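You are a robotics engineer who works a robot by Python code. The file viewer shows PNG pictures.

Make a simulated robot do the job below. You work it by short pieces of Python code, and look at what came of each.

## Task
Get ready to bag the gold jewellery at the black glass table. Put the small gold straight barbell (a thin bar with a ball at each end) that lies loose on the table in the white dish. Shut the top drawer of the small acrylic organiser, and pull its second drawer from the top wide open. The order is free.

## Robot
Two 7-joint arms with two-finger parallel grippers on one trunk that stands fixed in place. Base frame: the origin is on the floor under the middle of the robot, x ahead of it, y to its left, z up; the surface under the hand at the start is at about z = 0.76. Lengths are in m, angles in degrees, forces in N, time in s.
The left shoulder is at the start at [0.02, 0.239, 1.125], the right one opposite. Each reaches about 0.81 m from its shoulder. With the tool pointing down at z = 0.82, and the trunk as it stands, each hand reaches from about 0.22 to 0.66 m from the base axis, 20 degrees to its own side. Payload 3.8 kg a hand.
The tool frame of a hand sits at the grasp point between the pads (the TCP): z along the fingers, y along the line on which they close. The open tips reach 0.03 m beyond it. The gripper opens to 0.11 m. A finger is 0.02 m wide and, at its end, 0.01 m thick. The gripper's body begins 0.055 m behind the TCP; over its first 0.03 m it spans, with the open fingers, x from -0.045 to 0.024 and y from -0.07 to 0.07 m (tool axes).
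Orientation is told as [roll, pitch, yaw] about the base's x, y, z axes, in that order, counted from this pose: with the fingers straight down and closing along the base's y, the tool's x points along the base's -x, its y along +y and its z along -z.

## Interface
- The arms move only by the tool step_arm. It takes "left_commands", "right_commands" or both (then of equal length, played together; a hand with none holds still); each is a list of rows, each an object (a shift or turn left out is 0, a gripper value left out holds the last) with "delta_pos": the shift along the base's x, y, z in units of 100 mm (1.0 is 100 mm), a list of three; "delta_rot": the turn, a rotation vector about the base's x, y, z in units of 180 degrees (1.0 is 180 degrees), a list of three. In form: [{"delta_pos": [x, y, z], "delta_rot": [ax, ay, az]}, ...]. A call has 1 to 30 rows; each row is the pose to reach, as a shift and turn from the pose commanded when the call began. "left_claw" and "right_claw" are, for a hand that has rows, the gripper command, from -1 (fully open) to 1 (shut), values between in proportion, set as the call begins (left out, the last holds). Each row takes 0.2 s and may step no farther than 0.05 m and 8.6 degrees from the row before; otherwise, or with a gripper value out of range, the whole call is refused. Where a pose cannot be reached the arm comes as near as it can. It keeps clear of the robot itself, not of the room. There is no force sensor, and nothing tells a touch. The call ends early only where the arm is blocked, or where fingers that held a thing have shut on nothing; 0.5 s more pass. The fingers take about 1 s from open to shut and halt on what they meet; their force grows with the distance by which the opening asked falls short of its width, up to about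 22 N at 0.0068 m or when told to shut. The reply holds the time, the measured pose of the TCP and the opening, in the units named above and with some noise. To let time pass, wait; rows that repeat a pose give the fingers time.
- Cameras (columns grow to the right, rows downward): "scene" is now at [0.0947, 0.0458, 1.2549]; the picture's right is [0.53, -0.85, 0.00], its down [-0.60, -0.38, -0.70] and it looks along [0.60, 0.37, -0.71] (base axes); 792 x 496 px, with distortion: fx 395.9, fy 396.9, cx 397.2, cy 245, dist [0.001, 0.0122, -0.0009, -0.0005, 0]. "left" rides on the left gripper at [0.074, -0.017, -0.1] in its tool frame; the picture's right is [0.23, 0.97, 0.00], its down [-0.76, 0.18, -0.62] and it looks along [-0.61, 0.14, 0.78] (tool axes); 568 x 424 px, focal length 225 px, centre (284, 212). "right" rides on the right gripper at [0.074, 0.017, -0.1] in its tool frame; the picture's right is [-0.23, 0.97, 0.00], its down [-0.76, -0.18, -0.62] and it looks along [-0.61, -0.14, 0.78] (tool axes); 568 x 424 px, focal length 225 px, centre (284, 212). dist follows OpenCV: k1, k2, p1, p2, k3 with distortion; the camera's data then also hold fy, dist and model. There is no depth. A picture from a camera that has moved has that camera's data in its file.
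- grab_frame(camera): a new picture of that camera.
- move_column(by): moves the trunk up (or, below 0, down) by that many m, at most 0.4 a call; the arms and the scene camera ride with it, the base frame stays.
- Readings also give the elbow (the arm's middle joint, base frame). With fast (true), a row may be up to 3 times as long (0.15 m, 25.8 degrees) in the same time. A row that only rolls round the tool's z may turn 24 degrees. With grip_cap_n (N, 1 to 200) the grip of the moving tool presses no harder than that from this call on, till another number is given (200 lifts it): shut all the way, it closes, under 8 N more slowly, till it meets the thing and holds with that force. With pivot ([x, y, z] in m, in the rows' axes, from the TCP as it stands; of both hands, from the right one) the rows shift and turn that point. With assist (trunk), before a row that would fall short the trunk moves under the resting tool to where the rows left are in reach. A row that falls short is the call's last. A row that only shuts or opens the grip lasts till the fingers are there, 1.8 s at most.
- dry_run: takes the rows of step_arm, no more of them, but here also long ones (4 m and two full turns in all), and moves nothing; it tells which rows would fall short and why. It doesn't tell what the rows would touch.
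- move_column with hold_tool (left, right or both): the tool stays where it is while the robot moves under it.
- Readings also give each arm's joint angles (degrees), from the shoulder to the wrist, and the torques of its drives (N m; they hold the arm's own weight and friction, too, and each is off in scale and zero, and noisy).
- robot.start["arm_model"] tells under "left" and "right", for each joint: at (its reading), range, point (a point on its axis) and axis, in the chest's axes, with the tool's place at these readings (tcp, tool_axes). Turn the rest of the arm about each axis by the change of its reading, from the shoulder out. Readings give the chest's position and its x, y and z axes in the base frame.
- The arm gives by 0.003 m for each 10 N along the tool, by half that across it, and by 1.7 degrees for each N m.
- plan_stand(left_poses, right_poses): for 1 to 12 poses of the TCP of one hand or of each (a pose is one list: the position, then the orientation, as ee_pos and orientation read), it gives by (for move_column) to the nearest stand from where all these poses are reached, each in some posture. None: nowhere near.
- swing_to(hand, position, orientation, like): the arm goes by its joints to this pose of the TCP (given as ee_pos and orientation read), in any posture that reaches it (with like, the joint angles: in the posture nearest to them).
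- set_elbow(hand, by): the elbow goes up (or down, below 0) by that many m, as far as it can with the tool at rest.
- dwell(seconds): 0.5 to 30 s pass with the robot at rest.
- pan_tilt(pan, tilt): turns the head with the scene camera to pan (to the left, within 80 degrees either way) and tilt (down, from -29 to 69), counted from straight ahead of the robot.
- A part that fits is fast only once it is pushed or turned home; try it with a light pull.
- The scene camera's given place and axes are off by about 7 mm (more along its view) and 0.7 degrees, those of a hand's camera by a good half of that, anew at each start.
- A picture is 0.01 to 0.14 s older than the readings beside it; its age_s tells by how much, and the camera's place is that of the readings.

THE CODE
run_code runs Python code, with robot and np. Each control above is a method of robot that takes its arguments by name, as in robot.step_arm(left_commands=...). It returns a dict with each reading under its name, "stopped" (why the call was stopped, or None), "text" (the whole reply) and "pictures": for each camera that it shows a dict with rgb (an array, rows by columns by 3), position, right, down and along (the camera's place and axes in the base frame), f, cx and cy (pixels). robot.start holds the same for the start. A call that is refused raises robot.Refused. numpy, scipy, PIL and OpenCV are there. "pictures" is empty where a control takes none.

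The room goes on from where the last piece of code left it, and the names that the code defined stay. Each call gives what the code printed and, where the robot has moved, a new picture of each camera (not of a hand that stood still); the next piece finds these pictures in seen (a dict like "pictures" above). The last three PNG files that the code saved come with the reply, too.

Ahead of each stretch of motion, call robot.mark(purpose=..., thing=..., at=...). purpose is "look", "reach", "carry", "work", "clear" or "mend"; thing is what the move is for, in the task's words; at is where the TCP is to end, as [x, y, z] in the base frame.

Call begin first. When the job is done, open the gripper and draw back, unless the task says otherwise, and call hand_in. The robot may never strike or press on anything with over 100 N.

Request:
begin()

```text
The code runs in /workdir/runs/start0.
time_s: 0.0
left_ee_pos: [0.3696, 0.4809, 1.1025]
left_orientation: [0.1, 0.0, 0.1]
left_width: 0.1103
left_joint angles: [-11.5, 115.2, 19.4, 96.3, 115.3, -93.5, 14.0]
left_joint torques: [7.5, 11.35, 7.36, -2.89, 0.12, -0.09, 0.12]
left_elbow: [0.073, 0.5292, 1.2638]
right_ee_pos: [0.4192, 0.0436, 1.0854]
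right_orientation: [0.0, 0.1, -0.1]
right_width: 0.1101
right_joint angles: [98.5, 3.2, -73.7, 80.5, -84.1, 107.8, -100.6]
right_joint torques: [14.04, -0.06, 6.14, 0.74, 0.04, -0.07, -0.06]
right_elbow: [0.3397, -0.2271, 1.183]
trunk travel left (down, up): [-0.222, 0.348]
chest position: [-0.0004, 0.001, 1.1259]
chest axes: [[1.0, 0.0, 0.0], [0.0, 1.0, 0.0], [0.0, 0.0, 1.0]]
head pan, tilt: [31.8, 45.3]
at 0 s; pictures: scene, right, left
```

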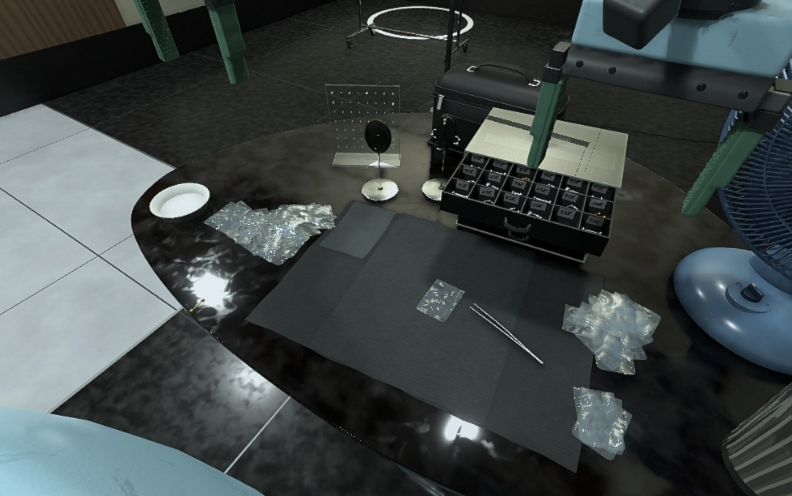

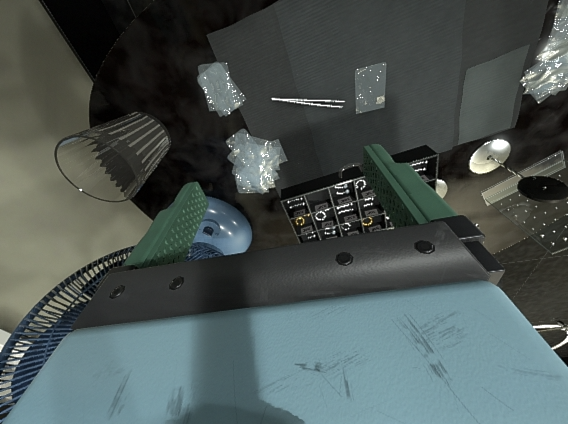

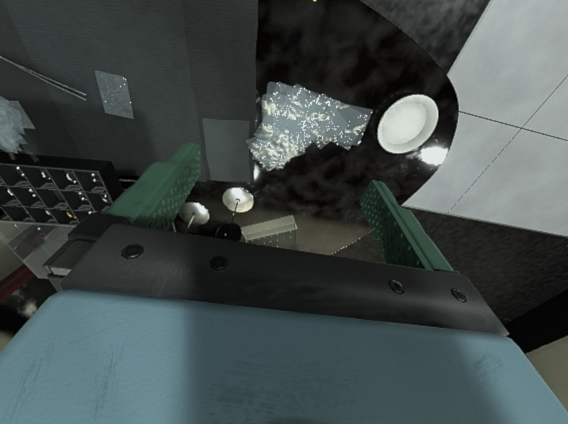

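```python
import pprint, cv2
from PIL import Image
s=robot.start
print(s.keys())
pprint.pprint(s['arm_model'])
for k,p in s['pictures'].items():
    print(k,{a:b for a,b in p.items() if a!='rgb'})
def save(p,name,box=None,k=2,gamma=1.0):
    im=p['rgb'] if isinstance(p,dict) else p
    im=np.asarray(im)
    if box: im=im[box[1]:box[3],box[0]:box[2]]
    im=(255*(im/255.)**gamma).astype(np.uint8)
    Image.fromarray(im).resize((int(im.shape[1]*k),int(im.shape[0]*k)),Image.BICUBIC).save(name)
P=s['pictures']
save(P['scene'],'a.png',k=2,gamma=.7)
save(P['scene'],'b.png',(410,80,660,290),k=5,gamma=.6)
save(P['scene'],'c.png',(130,220,310,360),k=6,gamma=.8)
```

```text
dict_keys(['stopped', 'text', 'time_s', 'left_ee_pos', 'left_orientation', 'left_width', 'left_joint angles', 'left_joint torques', 'left_elbow', 'right_ee_pos', 'right_orientation', 'right_width', 'right_joint angles', 'right_joint torques', 'right_elbow', 'trunk travel left (down, up)', 'chest position', 'chest axes', 'head pan, tilt', 'pictures', 'arm_model'])
{'left': {'at': [-11.46, 115.21, 19.44, 96.28, 115.28, -93.52, 13.96],
          'axis': [[0.0, -1.0, 0.0],
                   [0.9801, 0.0, -0.1986],
                   [-0.0846, -0.9048, -0.4174],
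                   [0.1568, 0.4016, -0.9023],
                   [-0.9688, 0.2399, -0.0616],
                   [-0.2403, -0.9707, -0.0004],
                   [-0.0002, -0.0004, 1.0]],
          'point': [[0.02, 0.1698, 0.0],
                    [0.02, 0.2388, 0.0],
                    [0.0282, 0.3263, 0.0404],
                    [0.0764, 0.5263, 0.1378],
                    [0.1743, 0.5296, 0.1562],
                    [0.3704, 0.4811, 0.1687],
                    [0.3704, 0.4811, 0.1137]],
          'range': [[-66.0, 170.0],
                    [-23.0, 147.0],
                    [-147.0, 147.0],
                    [2.0, 144.0],
                    [-164.0, 164.0],
                    [-115.0, 115.0],
                    [-172.0, 172.0]],
          'slides': [False, False, False, False, False, False, False],
          'tcp': [0.3704, 0.4811, -0.0213],
          'tool_axes': [[-1.0, -0.0009, -0.0002],
                        [-0.0009, 1.0, 0.0004],
                        [0.0002, 0.0004, -1.0]]},
 'right': {'at': [98.5, 3.19, -73.67, 80.47, -84.08, 107.84, -100.57],
           'axis': [[0.0, -1.0, 0.0],
                    [0.1478, 0.0, -0.989],
                    [0.9875, -0.0556, 0.1475],
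                    [-0.1573, -0.2807, 0.9468],
                    [0.1746, 0.9358, 0.3064],
                    [-0.983, 0.1834, 0.0],
                    [0.0, 0.0001, -1.0]],
           'point': [[0.02, -0.1698, 0.0],
                     [0.02, -0.2388, 0.0],
                     [0.1155, -0.2442, 0.0143],
                     [0.3387, -0.2284, 0.056],
                     [0.3841, -0.1456, 0.0881],
                     [0.4194, 0.0438, 0.1501],
                     [0.4194, 0.0438, 0.0951]],
           'range': [[-66.0, 170.0],
                     [-23.0, 147.0],
                     [-147.0, 147.0],
                     [2.0, 144.0],
                     [-164.0, 164.0],
                     [-115.0, 115.0],
                     [-172.0, 172.0]],
           'slides': [False, False, False, False, False, False, False],
           'tcp': [0.4194, 0.0438, -0.0399],
           'tool_axes': [[-1.0, 0.0, 0.0],
                         [0.0, 1.0, 0.0001],
                         [0.0, 0.0001, -1.0]]}}
scene {'position': array([0.0947, 0.0458, 1.2549]), 'right': array([ 0.5277, -0.8494,  0.    ]), 'down': array([-0.6042, -0.3754, -0.7028]), 'along': array([ 0.597 ,  0.3709, -0.7113]), 'f': 395.9, 'cx': 397.2, 'cy': 245.0, 'fy': 396.9, 'dist': array([ 0.001 ,  0.0122, -0.0009, -0.0005,  0.    ]), 'model': 'radial', 'age_s': 0.037}
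right {'position': array([0.3468, 0.0611, 1.1866]), 'right': array([ 2.260e-01,  9.741e-01, -6.000e-04]), 'down': array([ 0.7618, -0.1763,  0.6234]), 'along': array([ 0.6071, -0.1413, -0.7819]), 'f': 224.7, 'cx': 284.0, 'cy': 212.0, 'age_s': 0.033}
left {'position': array([0.2976, 0.4635, 1.2044]), 'right': array([-0.227 ,  0.9739, -0.001 ]), 'down': array([0.761 , 0.1779, 0.6238]), 'along': array([ 0.6077,  0.1408, -0.7816]), 'f': 224.7, 'cx': 284.0, 'cy': 212.0, 'age_s': 0.032}
at 0 s; pictures: a.png, b.png, c.png
```

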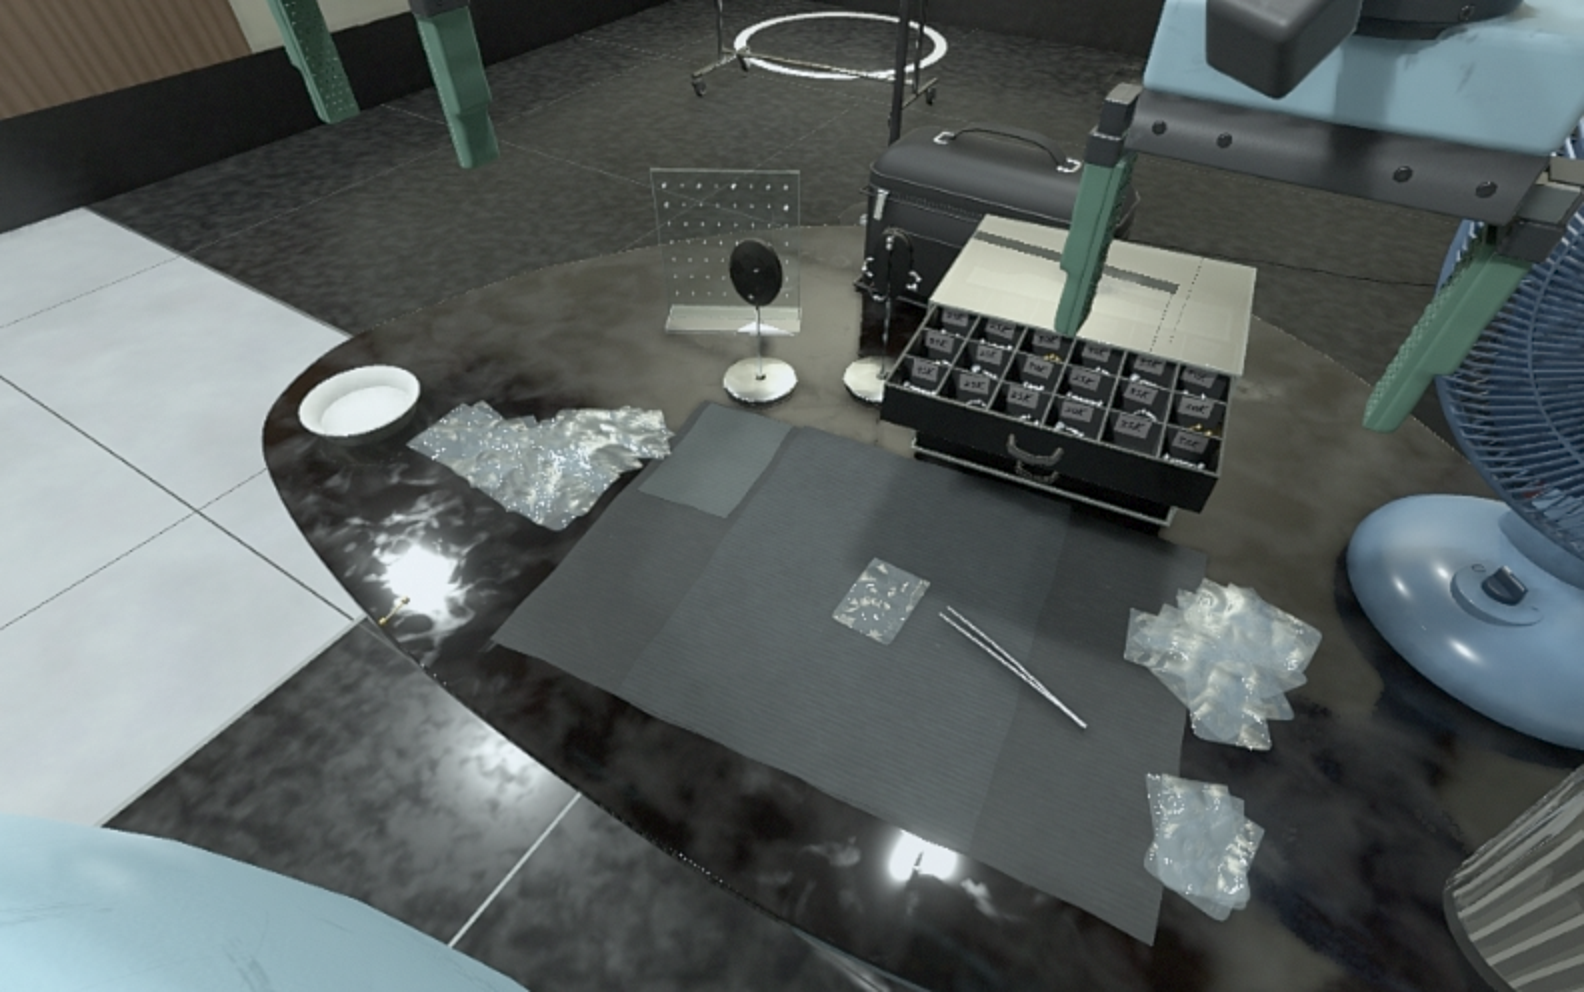

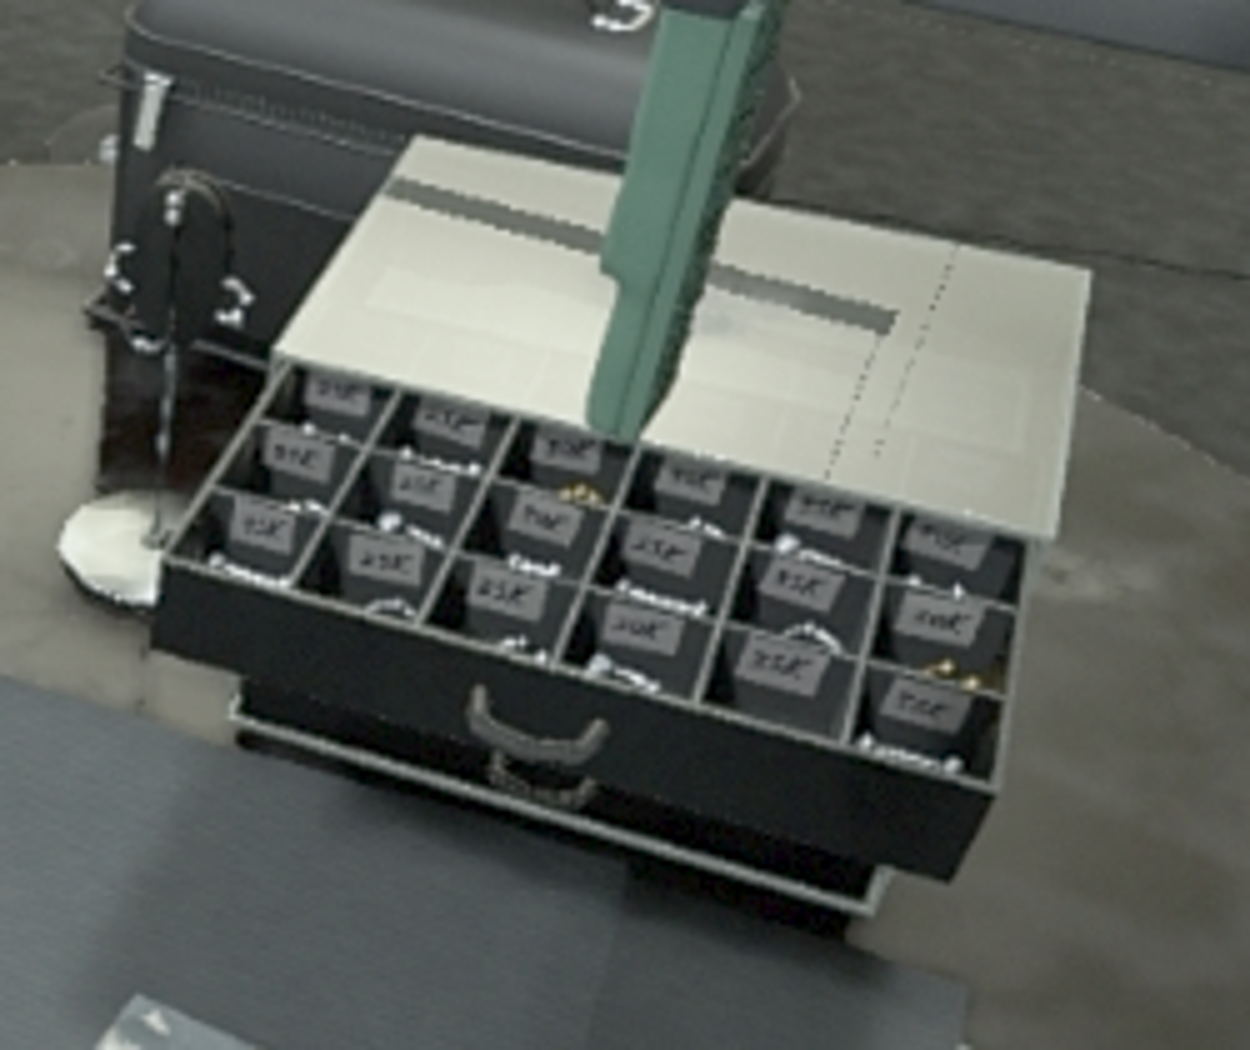

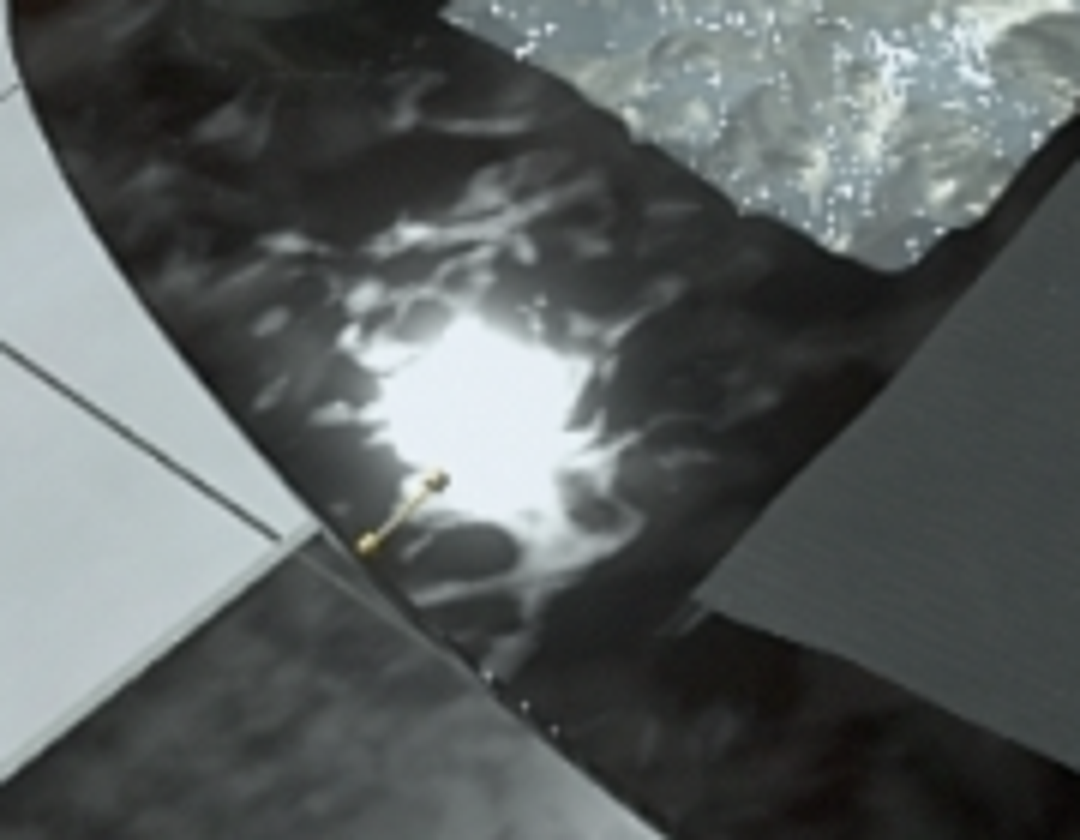

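```python
def ray(p,u,v):
    if 'dist' in p:
        K=np.array([[p['f'],0,p['cx']],[0,p['fy'],p['cy']],[0,0,1]])
        x,y=cv2.undistortPoints(np.array([[[u,v]]],float),K,np.array(p['dist']))[0,0]
    else: x,y=(u-p['cx'])/p['f'],(v-p['cy'])/p['f']
    d=np.array(p['along'])+x*np.array(p['right'])+y*np.array(p['down'])
    return np.array(p['position']),d/np.linalg.norm(d)
def onz(p,u,v,z=0.76):
    o,d=ray(p,u,v); return o+d*(z-o[2])/d[2]
def tri(*obs):
    A=np.zeros((3,3));b=np.zeros(3);rs=[ray(*o) for o in obs]
    for o,d in rs:
        M=np.eye(3)-np.outer(d,d);A+=M;b+=M@o
    X=np.linalg.solve(A,b)
    return X.round(4),[round(float(np.linalg.norm(np.cross(X-o,d))),4) for o,d in rs]
def proj(p,X):
    d=np.array(X)-p['position'];z=d@p['along']
    return np.array([p['cx']+p['f']*(d@p['right'])/z,p['cy']+p.get('fy',p['f'])*(d@p['down'])/z])
S,L,R=P['scene'],P['left'],P['right']
print('barbell',onz(S,130+368/6,220+543/6,.763),onz(S,130+436/6,220+481/6,.763))
print('left cam yellow',onz(L,315,0,.763))
print('dish',tri((S,180,200.5),(L,407.5,123.5)))
print('mat corner', tri((S,576.5,471),(R,207,35)))
print('tweezer end', tri((S,542,363),(R,272,99)))
print('tweezer tips', tri((S,474,304),(R,344,107),(L,86,99)))
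print('barbell',tri((S,130+436/6,220+481/6),(L,315,0)))
save(L,'a.png',(0,0,568,280),k=3,gamma=.7)
save(R,'b.png',(250,120,480,260),k=6,gamma=.6)
```

```text
barbell [0.227532   0.49162988 0.763     ] [0.24920121 0.49294374 0.763     ]
left cam yellow [0.25198543 0.49806897 0.763     ]
dish (array([0.3775, 0.7157, 0.7734]), [0.0036, 0.0036])
mat corner (array([ 0.3222, -0.0579,  0.7406]), [0.0011, 0.0011])
tweezer end (array([0.4322, 0.0181, 0.7457]), [0.0009, 0.0009])
tweezer tips (array([0.4685, 0.1384, 0.7605]), [0.0037, 0.0031, 0.0021])
barbell (array([0.2513, 0.4986, 0.7567]), [0.0001, 0.0001])
at 0 s; pictures: a.png, b.png
```

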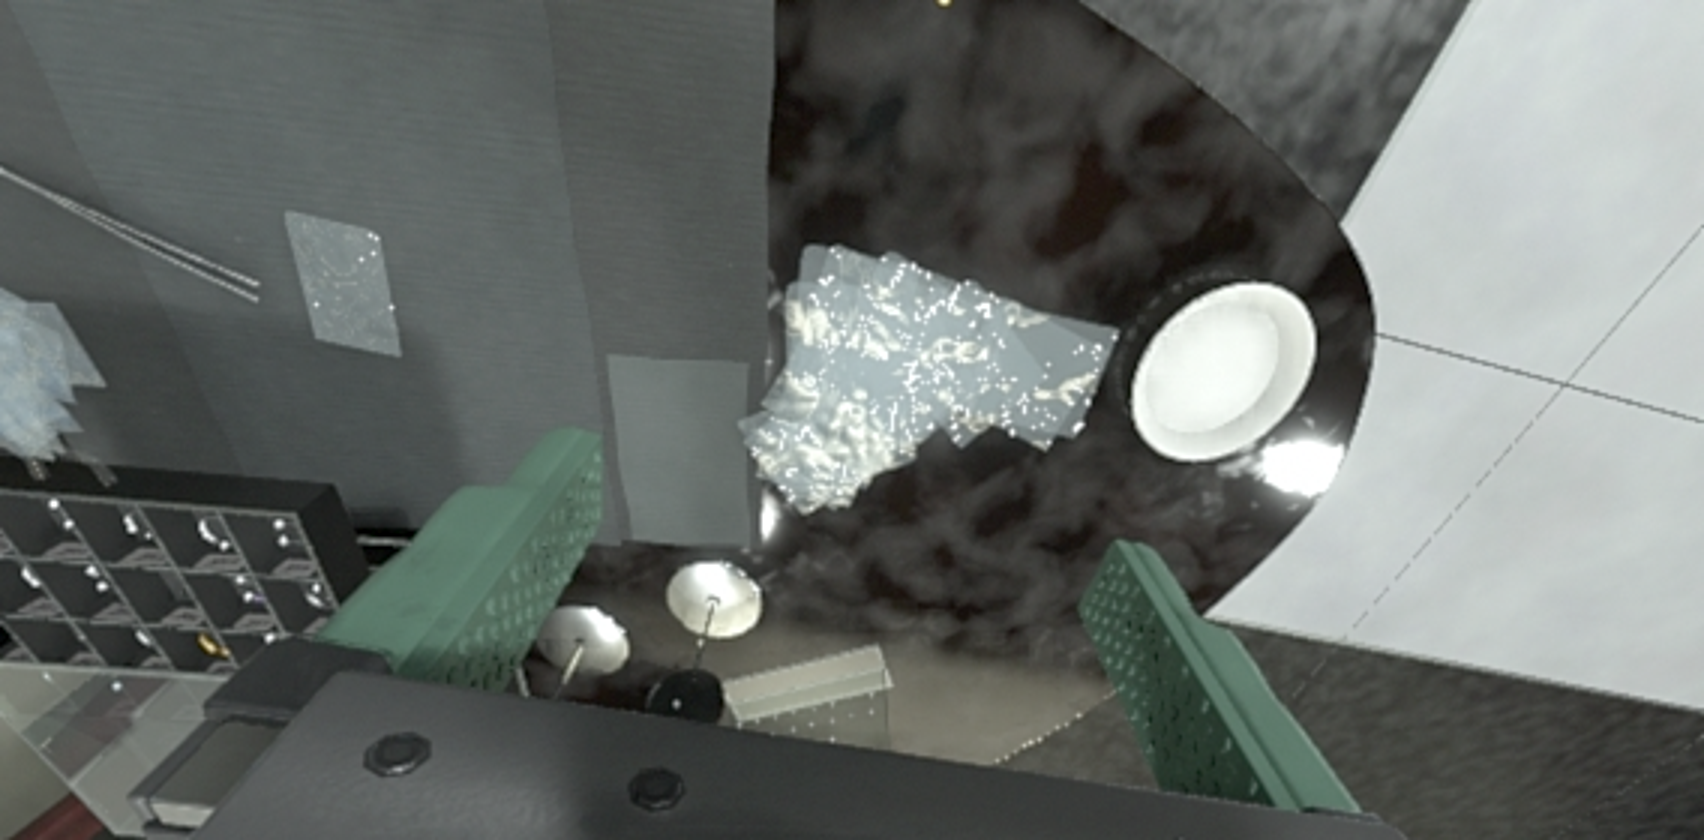

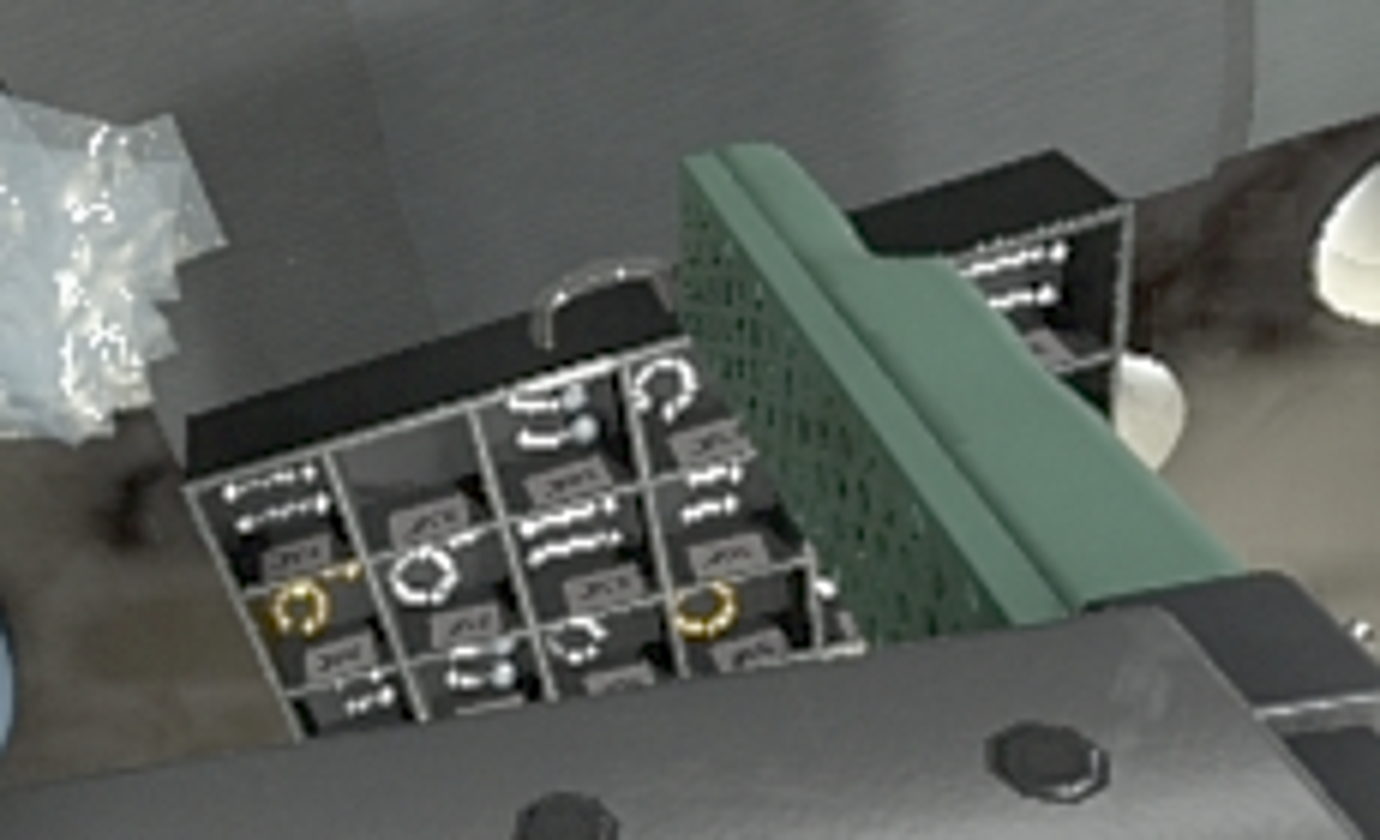

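```python
print('dr top L',tri((S,443,191.4),(R,438.3,154.2),(L,99.3,171.7)), tri((R,438.3,154.2),(L,99.3,171.7)))
print('dr bot L',tri((S,440.4,209.6),(R,425.8,145),(L,111,161.7)), tri((R,425.8,145),(L,111,161.7)))
print('dr top R',tri((S,609.4,237.6),(R,281,201)))
print('dr bot R',tri((S,600,256),(R,281.7,189.5)))
print('handle R root',tri((S,410+602/5,80+724/5),(R,250+545/6,120+345/6)))
for z in (.86,.87,.88):
  print(z,[onz(S,*q,z).round(3) for q in [(464.4,150.4),(621.4,188),(493.4,107.4),(628,134.2),(443,191.4),(609.4,237.6)]])
for z in (.755,.76,.765):
  print(z,[onz(S,*q,z).round(3) for q in [(456.4,222.4),(584.4,262.4)]])
# average some frames
def avg(cam,n=6):
    ps=[robot.grab_frame(camera=cam)['pictures'][cam] for _ in range(n)]
    p=dict(ps[-1]);p['rgb']=np.mean([q['rgb'].astype(float) for q in ps],0)
    for k in ('position','right','down','along'): p[k]=np.mean([q[k] for q in ps],0)
    return p
S0=avg('scene');L0=avg('left');R0=avg('right')
save(S0,'a.png',(430,180,620,290),k=8,gamma=.5)
save(S0,'b.png',(380,250,600,400),k=6,gamma=.8)
save(R0,'c.png',(330,40,420,130),k=10,gamma=.9)
```

```text
dr top L (array([0.5171, 0.2315, 0.9042]), [0.0016, 0.0014, 0.0014]) (array([0.5167, 0.2323, 0.9056]), [0.0009, 0.0009])
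dr bot L (array([0.5161, 0.2308, 0.8723]), [0.0024, 0.0009, 0.002]) (array([0.5162, 0.231 , 0.8743]), [0.0008, 0.0008])
dr top R (array([0.5478, 0.008 , 0.8991]), [0.0016, 0.0016])
dr bot R (array([0.5498, 0.0079, 0.8631]), [0.002, 0.002])
handle R root (array([0.5334, 0.1043, 0.8871]), [0.0018, 0.0018])
0.86 [array([0.698, 0.275, 0.86 ]), array([0.73, 0.01, 0.86]), array([0.883, 0.294, 0.86 ]), array([0.915, 0.031, 0.86 ]), array([0.569, 0.253, 0.86 ]), array([0.598, 0.002, 0.86 ])]
0.87 [array([0.682, 0.27 , 0.87 ]), array([0.714, 0.011, 0.87 ]), array([0.863, 0.288, 0.87 ]), array([0.895, 0.032, 0.87 ]), array([0.557, 0.248, 0.87 ]), array([0.586, 0.003, 0.87 ])]
0.88 [array([0.667, 0.264, 0.88 ]), array([0.697, 0.012, 0.88 ]), array([0.843, 0.282, 0.88 ]), array([0.874, 0.032, 0.88 ]), array([0.545, 0.242, 0.88 ]), array([0.573, 0.004, 0.88 ])]
0.755 [array([0.624, 0.243, 0.755]), array([0.647, 0.014, 0.755])]
0.76 [array([0.618, 0.241, 0.76 ]), array([0.641, 0.014, 0.76 ])]
0.765 [array([0.613, 0.239, 0.765]), array([0.636, 0.015, 0.765])]
at 0 s; pictures: a.png, b.png, c.png
```

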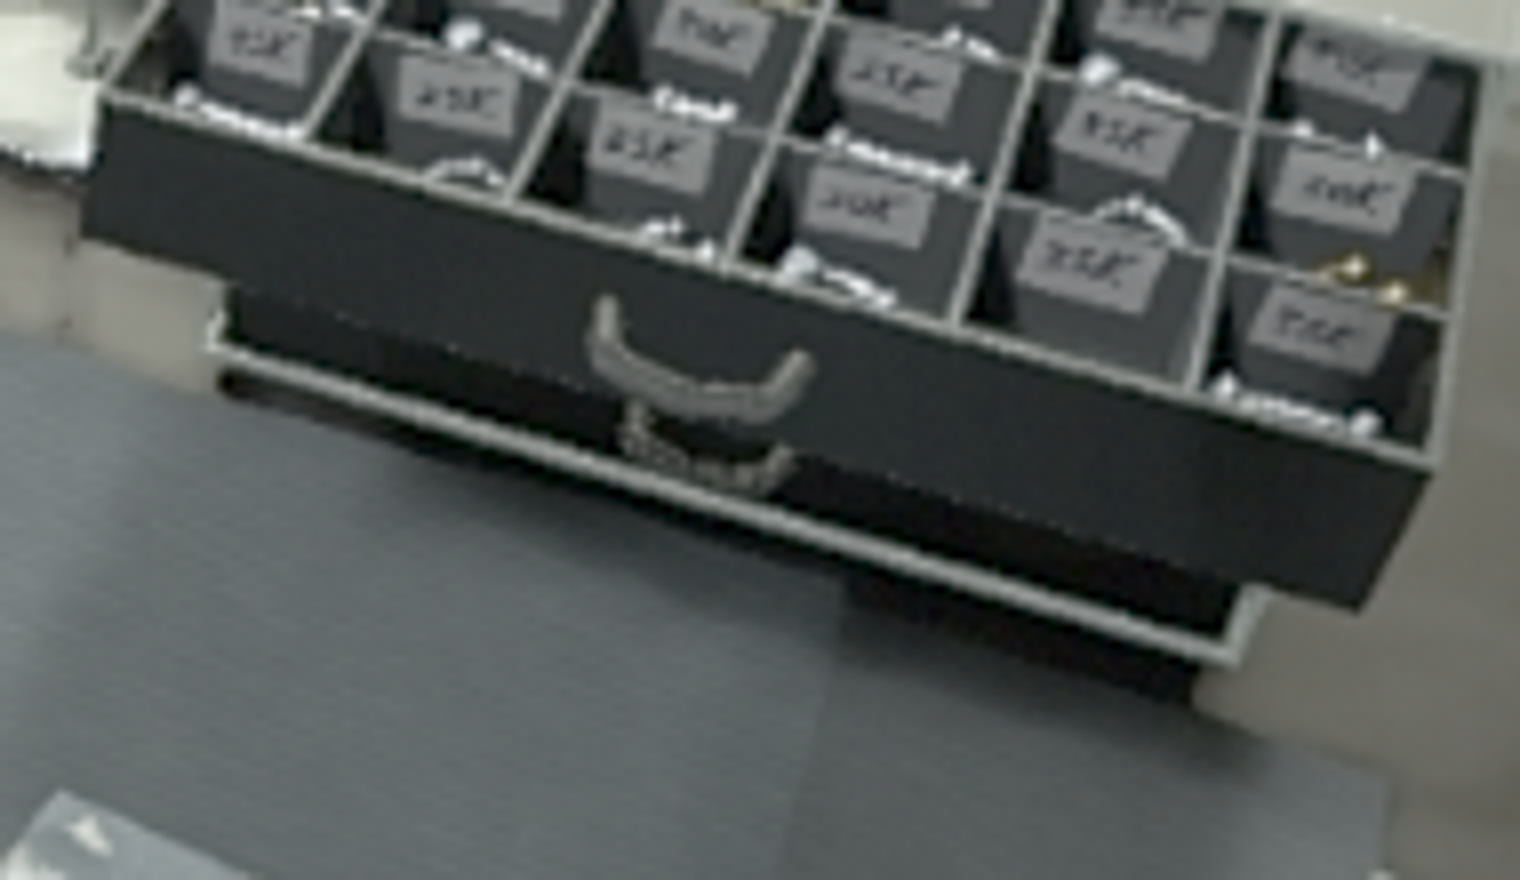

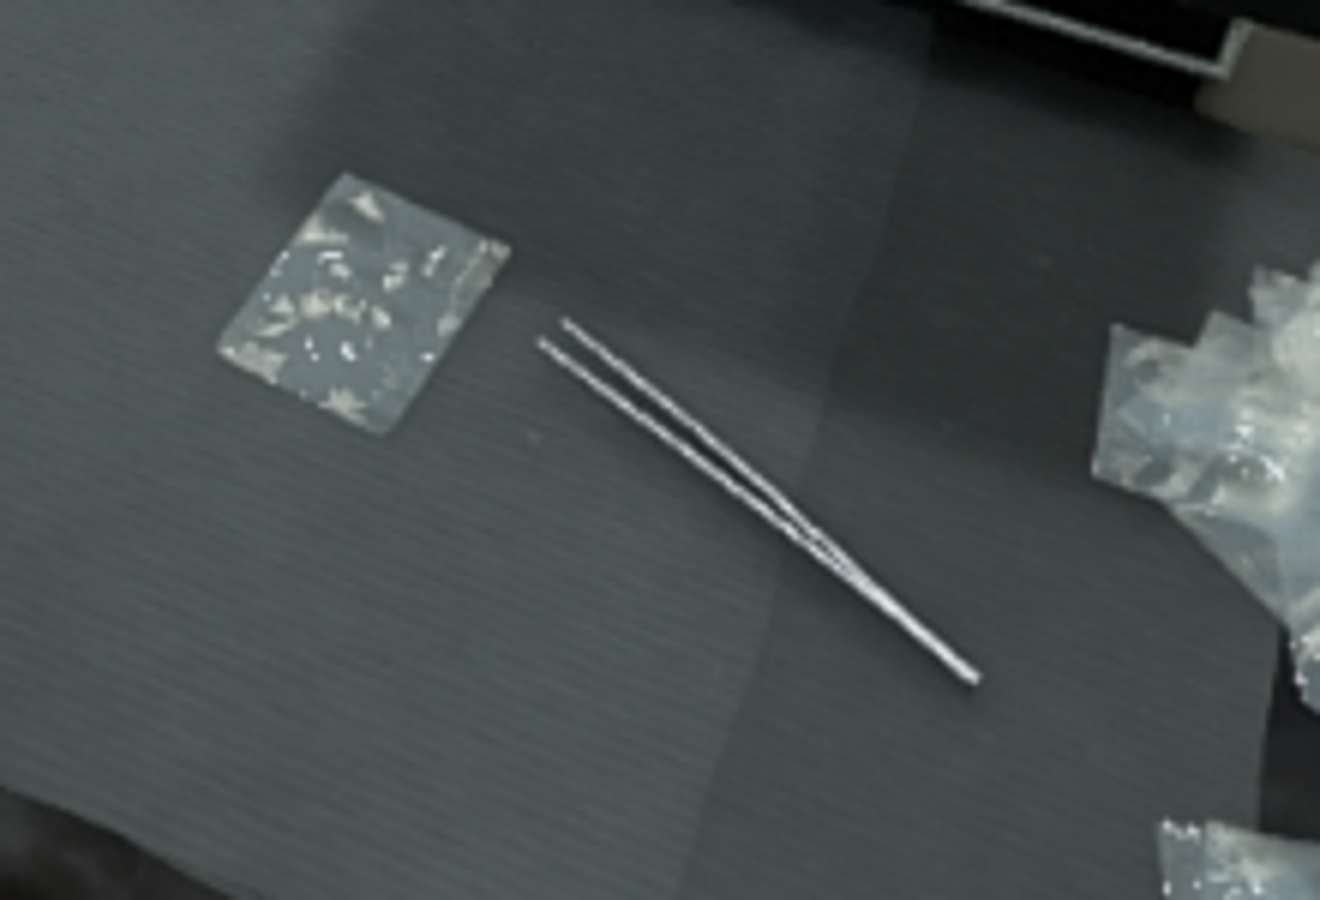

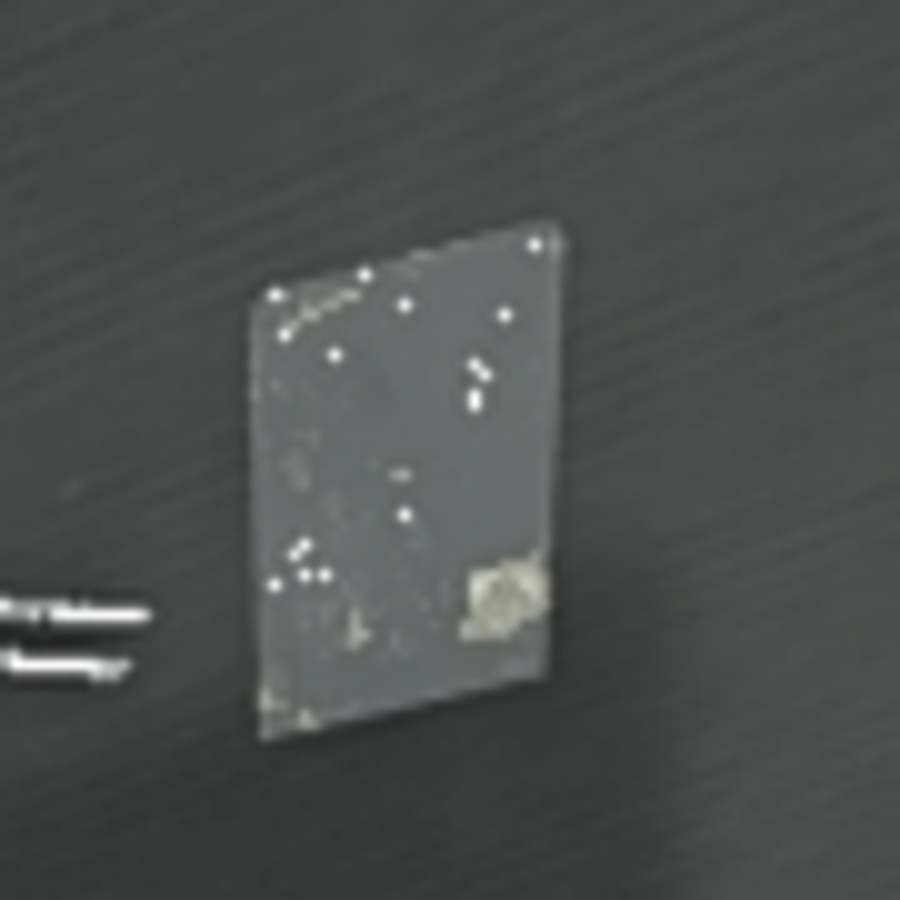

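```python
from scipy.spatial.transform import Rotation as Rot, Slerp
R0m=np.diag([-1.,1,-1])
def RM(o): return Rot.from_euler('xyz',o,degrees=True)
def state(n=5):
    rs=[robot.grab_frame(camera='left') for _ in range(n)]
    return rs
r=robot.grab_frame(camera='left'); print(r['text']); print(r.keys())
cmd={'left':(np.array(s['left_ee_pos']),RM([0,0,0])),'right':(np.array(s['right_ee_pos']),RM([0,0,0]))}
def rows_for(hand,poses):
    p0,r0=cmd[hand]
    return [{'delta_pos':((np.array(p)-p0)*10).tolist(),'delta_rot':(((r if isinstance(r,Rot) else RM(r))*r0.inv()).as_rotvec()/np.pi).tolist()} for p,r in poses]
print(robot.dry_run(left_commands=rows_for('left',[([.24,.497,.86],[0,0,3]),([.24,.497,.79],[0,0,3]),([.26,.53,.85],[0,0,3]),([.3775,.7157,.85],[0,0,3]),([.3775,.7157,.80],[0,0,3])]))['text'])
print(robot.dry_run(right_commands=rows_for('right',[([.42,.10,.95],[0,-60,7]),([.47,.11,.90],[0,-60,7]),([.59,.125,.90],[0,-60,7]),([.56,.12,.865],[0,-60,7]),([.605,.127,.865],[0,-60,7]),([.49,.112,.865],[0,-60,7])]))['text'])
print(robot.plan_stand(left_poses=[[.24,.497,.79,0,0,3],[.3775,.7157,.80,0,0,3],[.3775,.7157,.85,0,0,3]])['text'])
```

```text
taken
dict_keys(['stopped', 'text', 'taken', 'pictures'])
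every row is in reach
every row is in reach
by: None
at 0 s; pictures: scene
```

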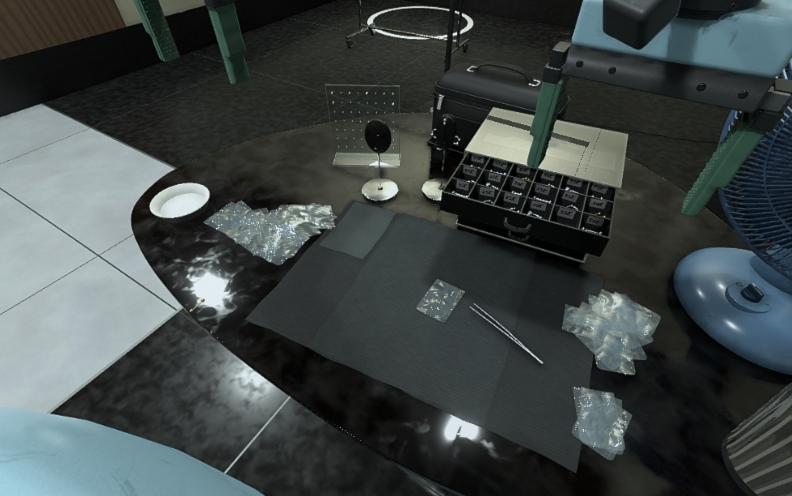

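```python
def claw(w): return float(np.clip(1-2*w/0.11,-1,1))
def path(hand,wps,step=0.035,rstep=6.0,minrows=2):
    """smooth eased path through waypoints"""
    p0,r0=cmd[hand]
    ps=[p0]+[np.array(p,float) for p,_ in wps]; rs=[r0]+[(r if isinstance(r,Rot) else RM(r)) for _,r in wps]
    seg=[max(np.linalg.norm(ps[i+1]-ps[i])/step,np.degrees((rs[i+1]*rs[i].inv()).magnitude())/rstep,1e-3) for i in range(len(wps))]
    T=np.r_[0,np.cumsum(seg)]
    n=max(minrows,int(np.ceil(T[-1]))+1)
    w=np.ones(n)
    if n>2: w[0]=w[-1]=.5
    t=np.clip(np.cumsum(w)/w.sum()*T[-1],0,T[-1])
    from scipy.interpolate import PchipInterpolator
    f=PchipInterpolator(T,np.array(ps)); sl=Slerp(T,Rot.concatenate(rs))
    return [(f(x),sl(x)) for x in t]
last={}
def go(hand,wps,w=None,show=True,kw={},**k):
    poses=path(hand,wps,**k)
    a={hand+'_commands':rows_for(hand,poses)}
    if w is not None: a[hand+'_claw']=claw(w)
    r=robot.step_arm(**a,**kw)
    cmd[hand]=poses[-1]; last['r']=r
    if show: print(len(poses),'rows; stopped',r['stopped'],'| cmd',poses[-1][0].round(4),'pos',r[hand+'_ee_pos'],r[hand+'_orientation'],'w',r[hand+'_width'],'\n q',r[hand+'_joint angles'],'tq',r[hand+'_joint torques'],'elbow',r[hand+'_elbow'],'chest',r['chest position'])
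    return r
robot.mark(purpose='reach',thing='small gold straight barbell',at=[.24,.497,.79])
r=go('left',[([.24,.497,.85],[0,0,3])],w=.03)
L1=avg('left')
save(L1,'a.png',(180,40,400,220),k=6,gamma=.8)
print({a:b for a,b in L1.items() if a!='rgb'})
```

```text
10 rows; stopped None | cmd [0.24  0.497 0.85 ] pos [0.2403, 0.4957, 0.851] [0.1, -0.2, 2.8] w 0.0299 
 q [20.7, 110.8, -53.6, 122.8, 90.8, -53.3, 22.1] tq [2.81, 11.27, 6.8, -1.31, 0.15, -0.22, 0.07] elbow [0.0042, 0.5512, 1.218] chest [-0.0004, 0.001, 1.1262]
{'position': array([0.1663, 0.4767, 0.9519]), 'right': array([-0.2719,  0.9624, -0.0015]), 'down': array([0.7501, 0.2129, 0.6261]), 'along': array([ 0.6029,  0.1691, -0.7797]), 'f': 224.7, 'cx': 284.0, 'cy': 212.0, 'age_s': 0.036}
at 3 s; pictures: scene, left, a.png
```

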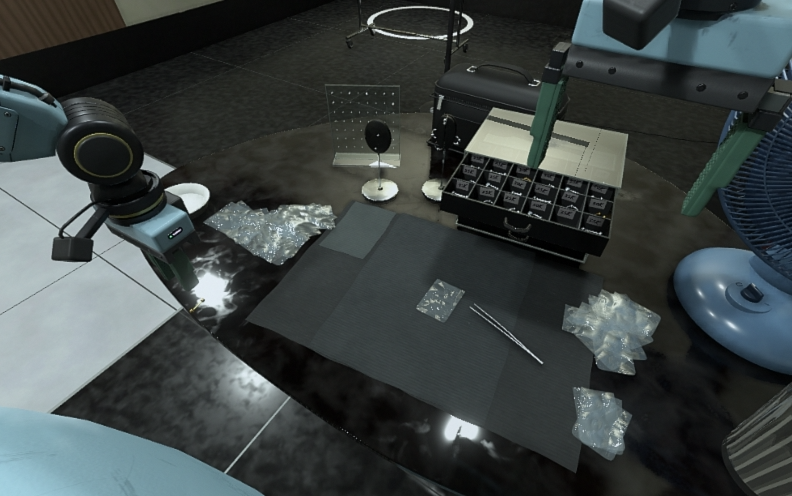

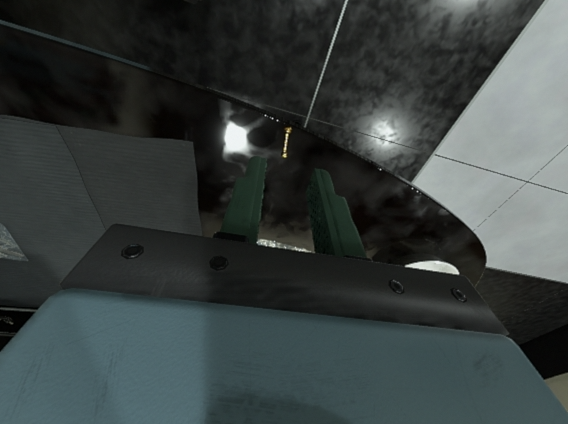

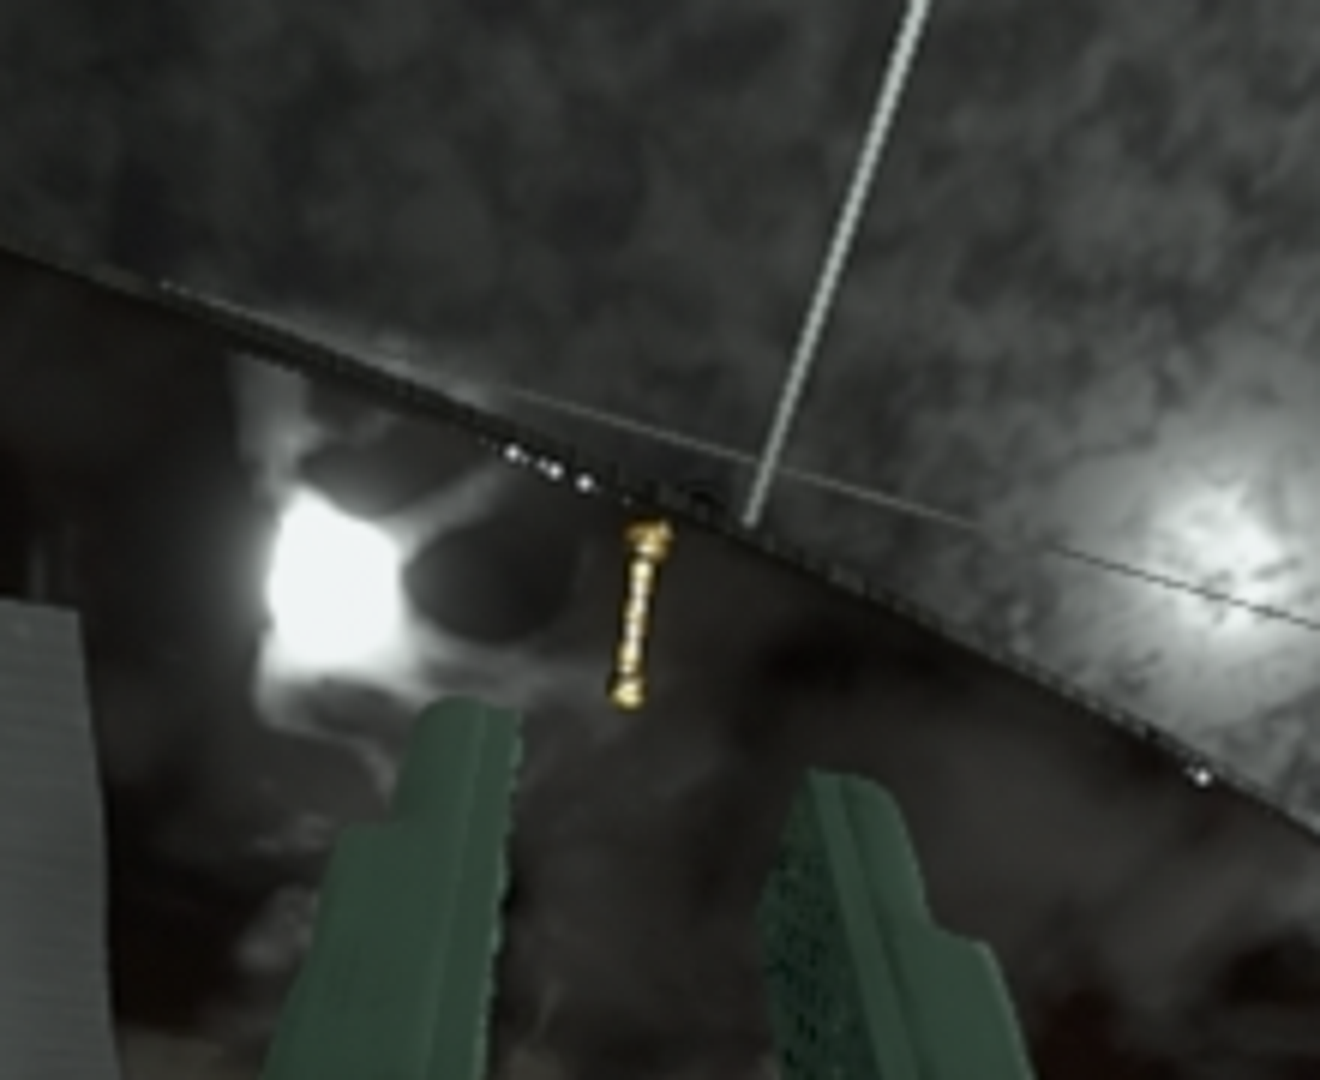

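```python
bn=(180+649/6,40+541/6); bf=(180+627/6,40+690/6)
save(L0,'b.png',(300,0,330,15),k=30)
print(tri((L1,*bf),(L0,314.8,-0.2)), tri((L1,*bf),(S,130+436/6,220+481/6)), tri((L1,*bn),(S,130+368/6,220+543/6)))
for z in (.755,.76,.763): print(z,onz(L1,*bn,z).round(4),onz(L1,*bf,z).round(4))
def tool2base(r,hand,q):
    return np.array(r[hand+'_ee_pos'])+RM(r[hand+'_orientation']).as_matrix()@R0m@np.array(q)
def overlay(p,pts,name,box,k=6,gamma=.7,lines=[]):
    save(p,name,box,k,gamma); im=cv2.imread(name)
    f=lambda X: tuple(int(round(c)) for c in (proj(p,X)-box[:2])*k)
    for X in pts: cv2.circle(im,f(X),3,(0,0,255),-1)
    for a,b in lines: cv2.line(im,f(a),f(b),(0,255,255),1)
    cv2.imwrite(name,im)
r=last['r'];w=r['left_width']
pts=[tool2base(r,'left',[x,y*w/2,.03]) for x in(-.01,.01) for y in (-1,1)]
print([proj(L1,X) for X in pts])
overlay(L1,pts,'a.png',(220,110,370,260),k=8,gamma=.55)
pts=[tool2base(s,'left',[x,y*.055,.03]) for x in(-.01,.01) for y in (-1,1)]
print([proj(L0,X) for X in pts])
overlay(L0,pts,'c.png',(150,125,430,260),k=6,gamma=.55)
```

```text
(array([0.2513, 0.4995, 0.7585]), [0.0014, 0.0014]) (array([0.2525, 0.5013, 0.7541]), [0.0005, 0.0005]) (array([0.2294, 0.498 , 0.756 ]), [0.0, 0.0])
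0.755 [0.2297 0.4981 0.755 ] [0.2527 0.5013 0.755 ]
0.76 [0.2281 0.4975 0.76  ] [0.2505 0.5007 0.76  ]
0.763 [0.2272 0.4972 0.763 ] [0.2492 0.5003 0.763 ]
[array([257.11022038, 186.68817909]), array([299.22480025, 194.87461373]), array([261.92177728, 160.37935977]), array([307.40746735, 169.99177917])]
[array([200.28611775, 171.64300311]), array([355.84816991, 202.35262229]), array([200.24651464, 142.79639453]), array([368.35244296, 178.89250559])]
at 3 s; pictures: b.png, a.png, c.png
```

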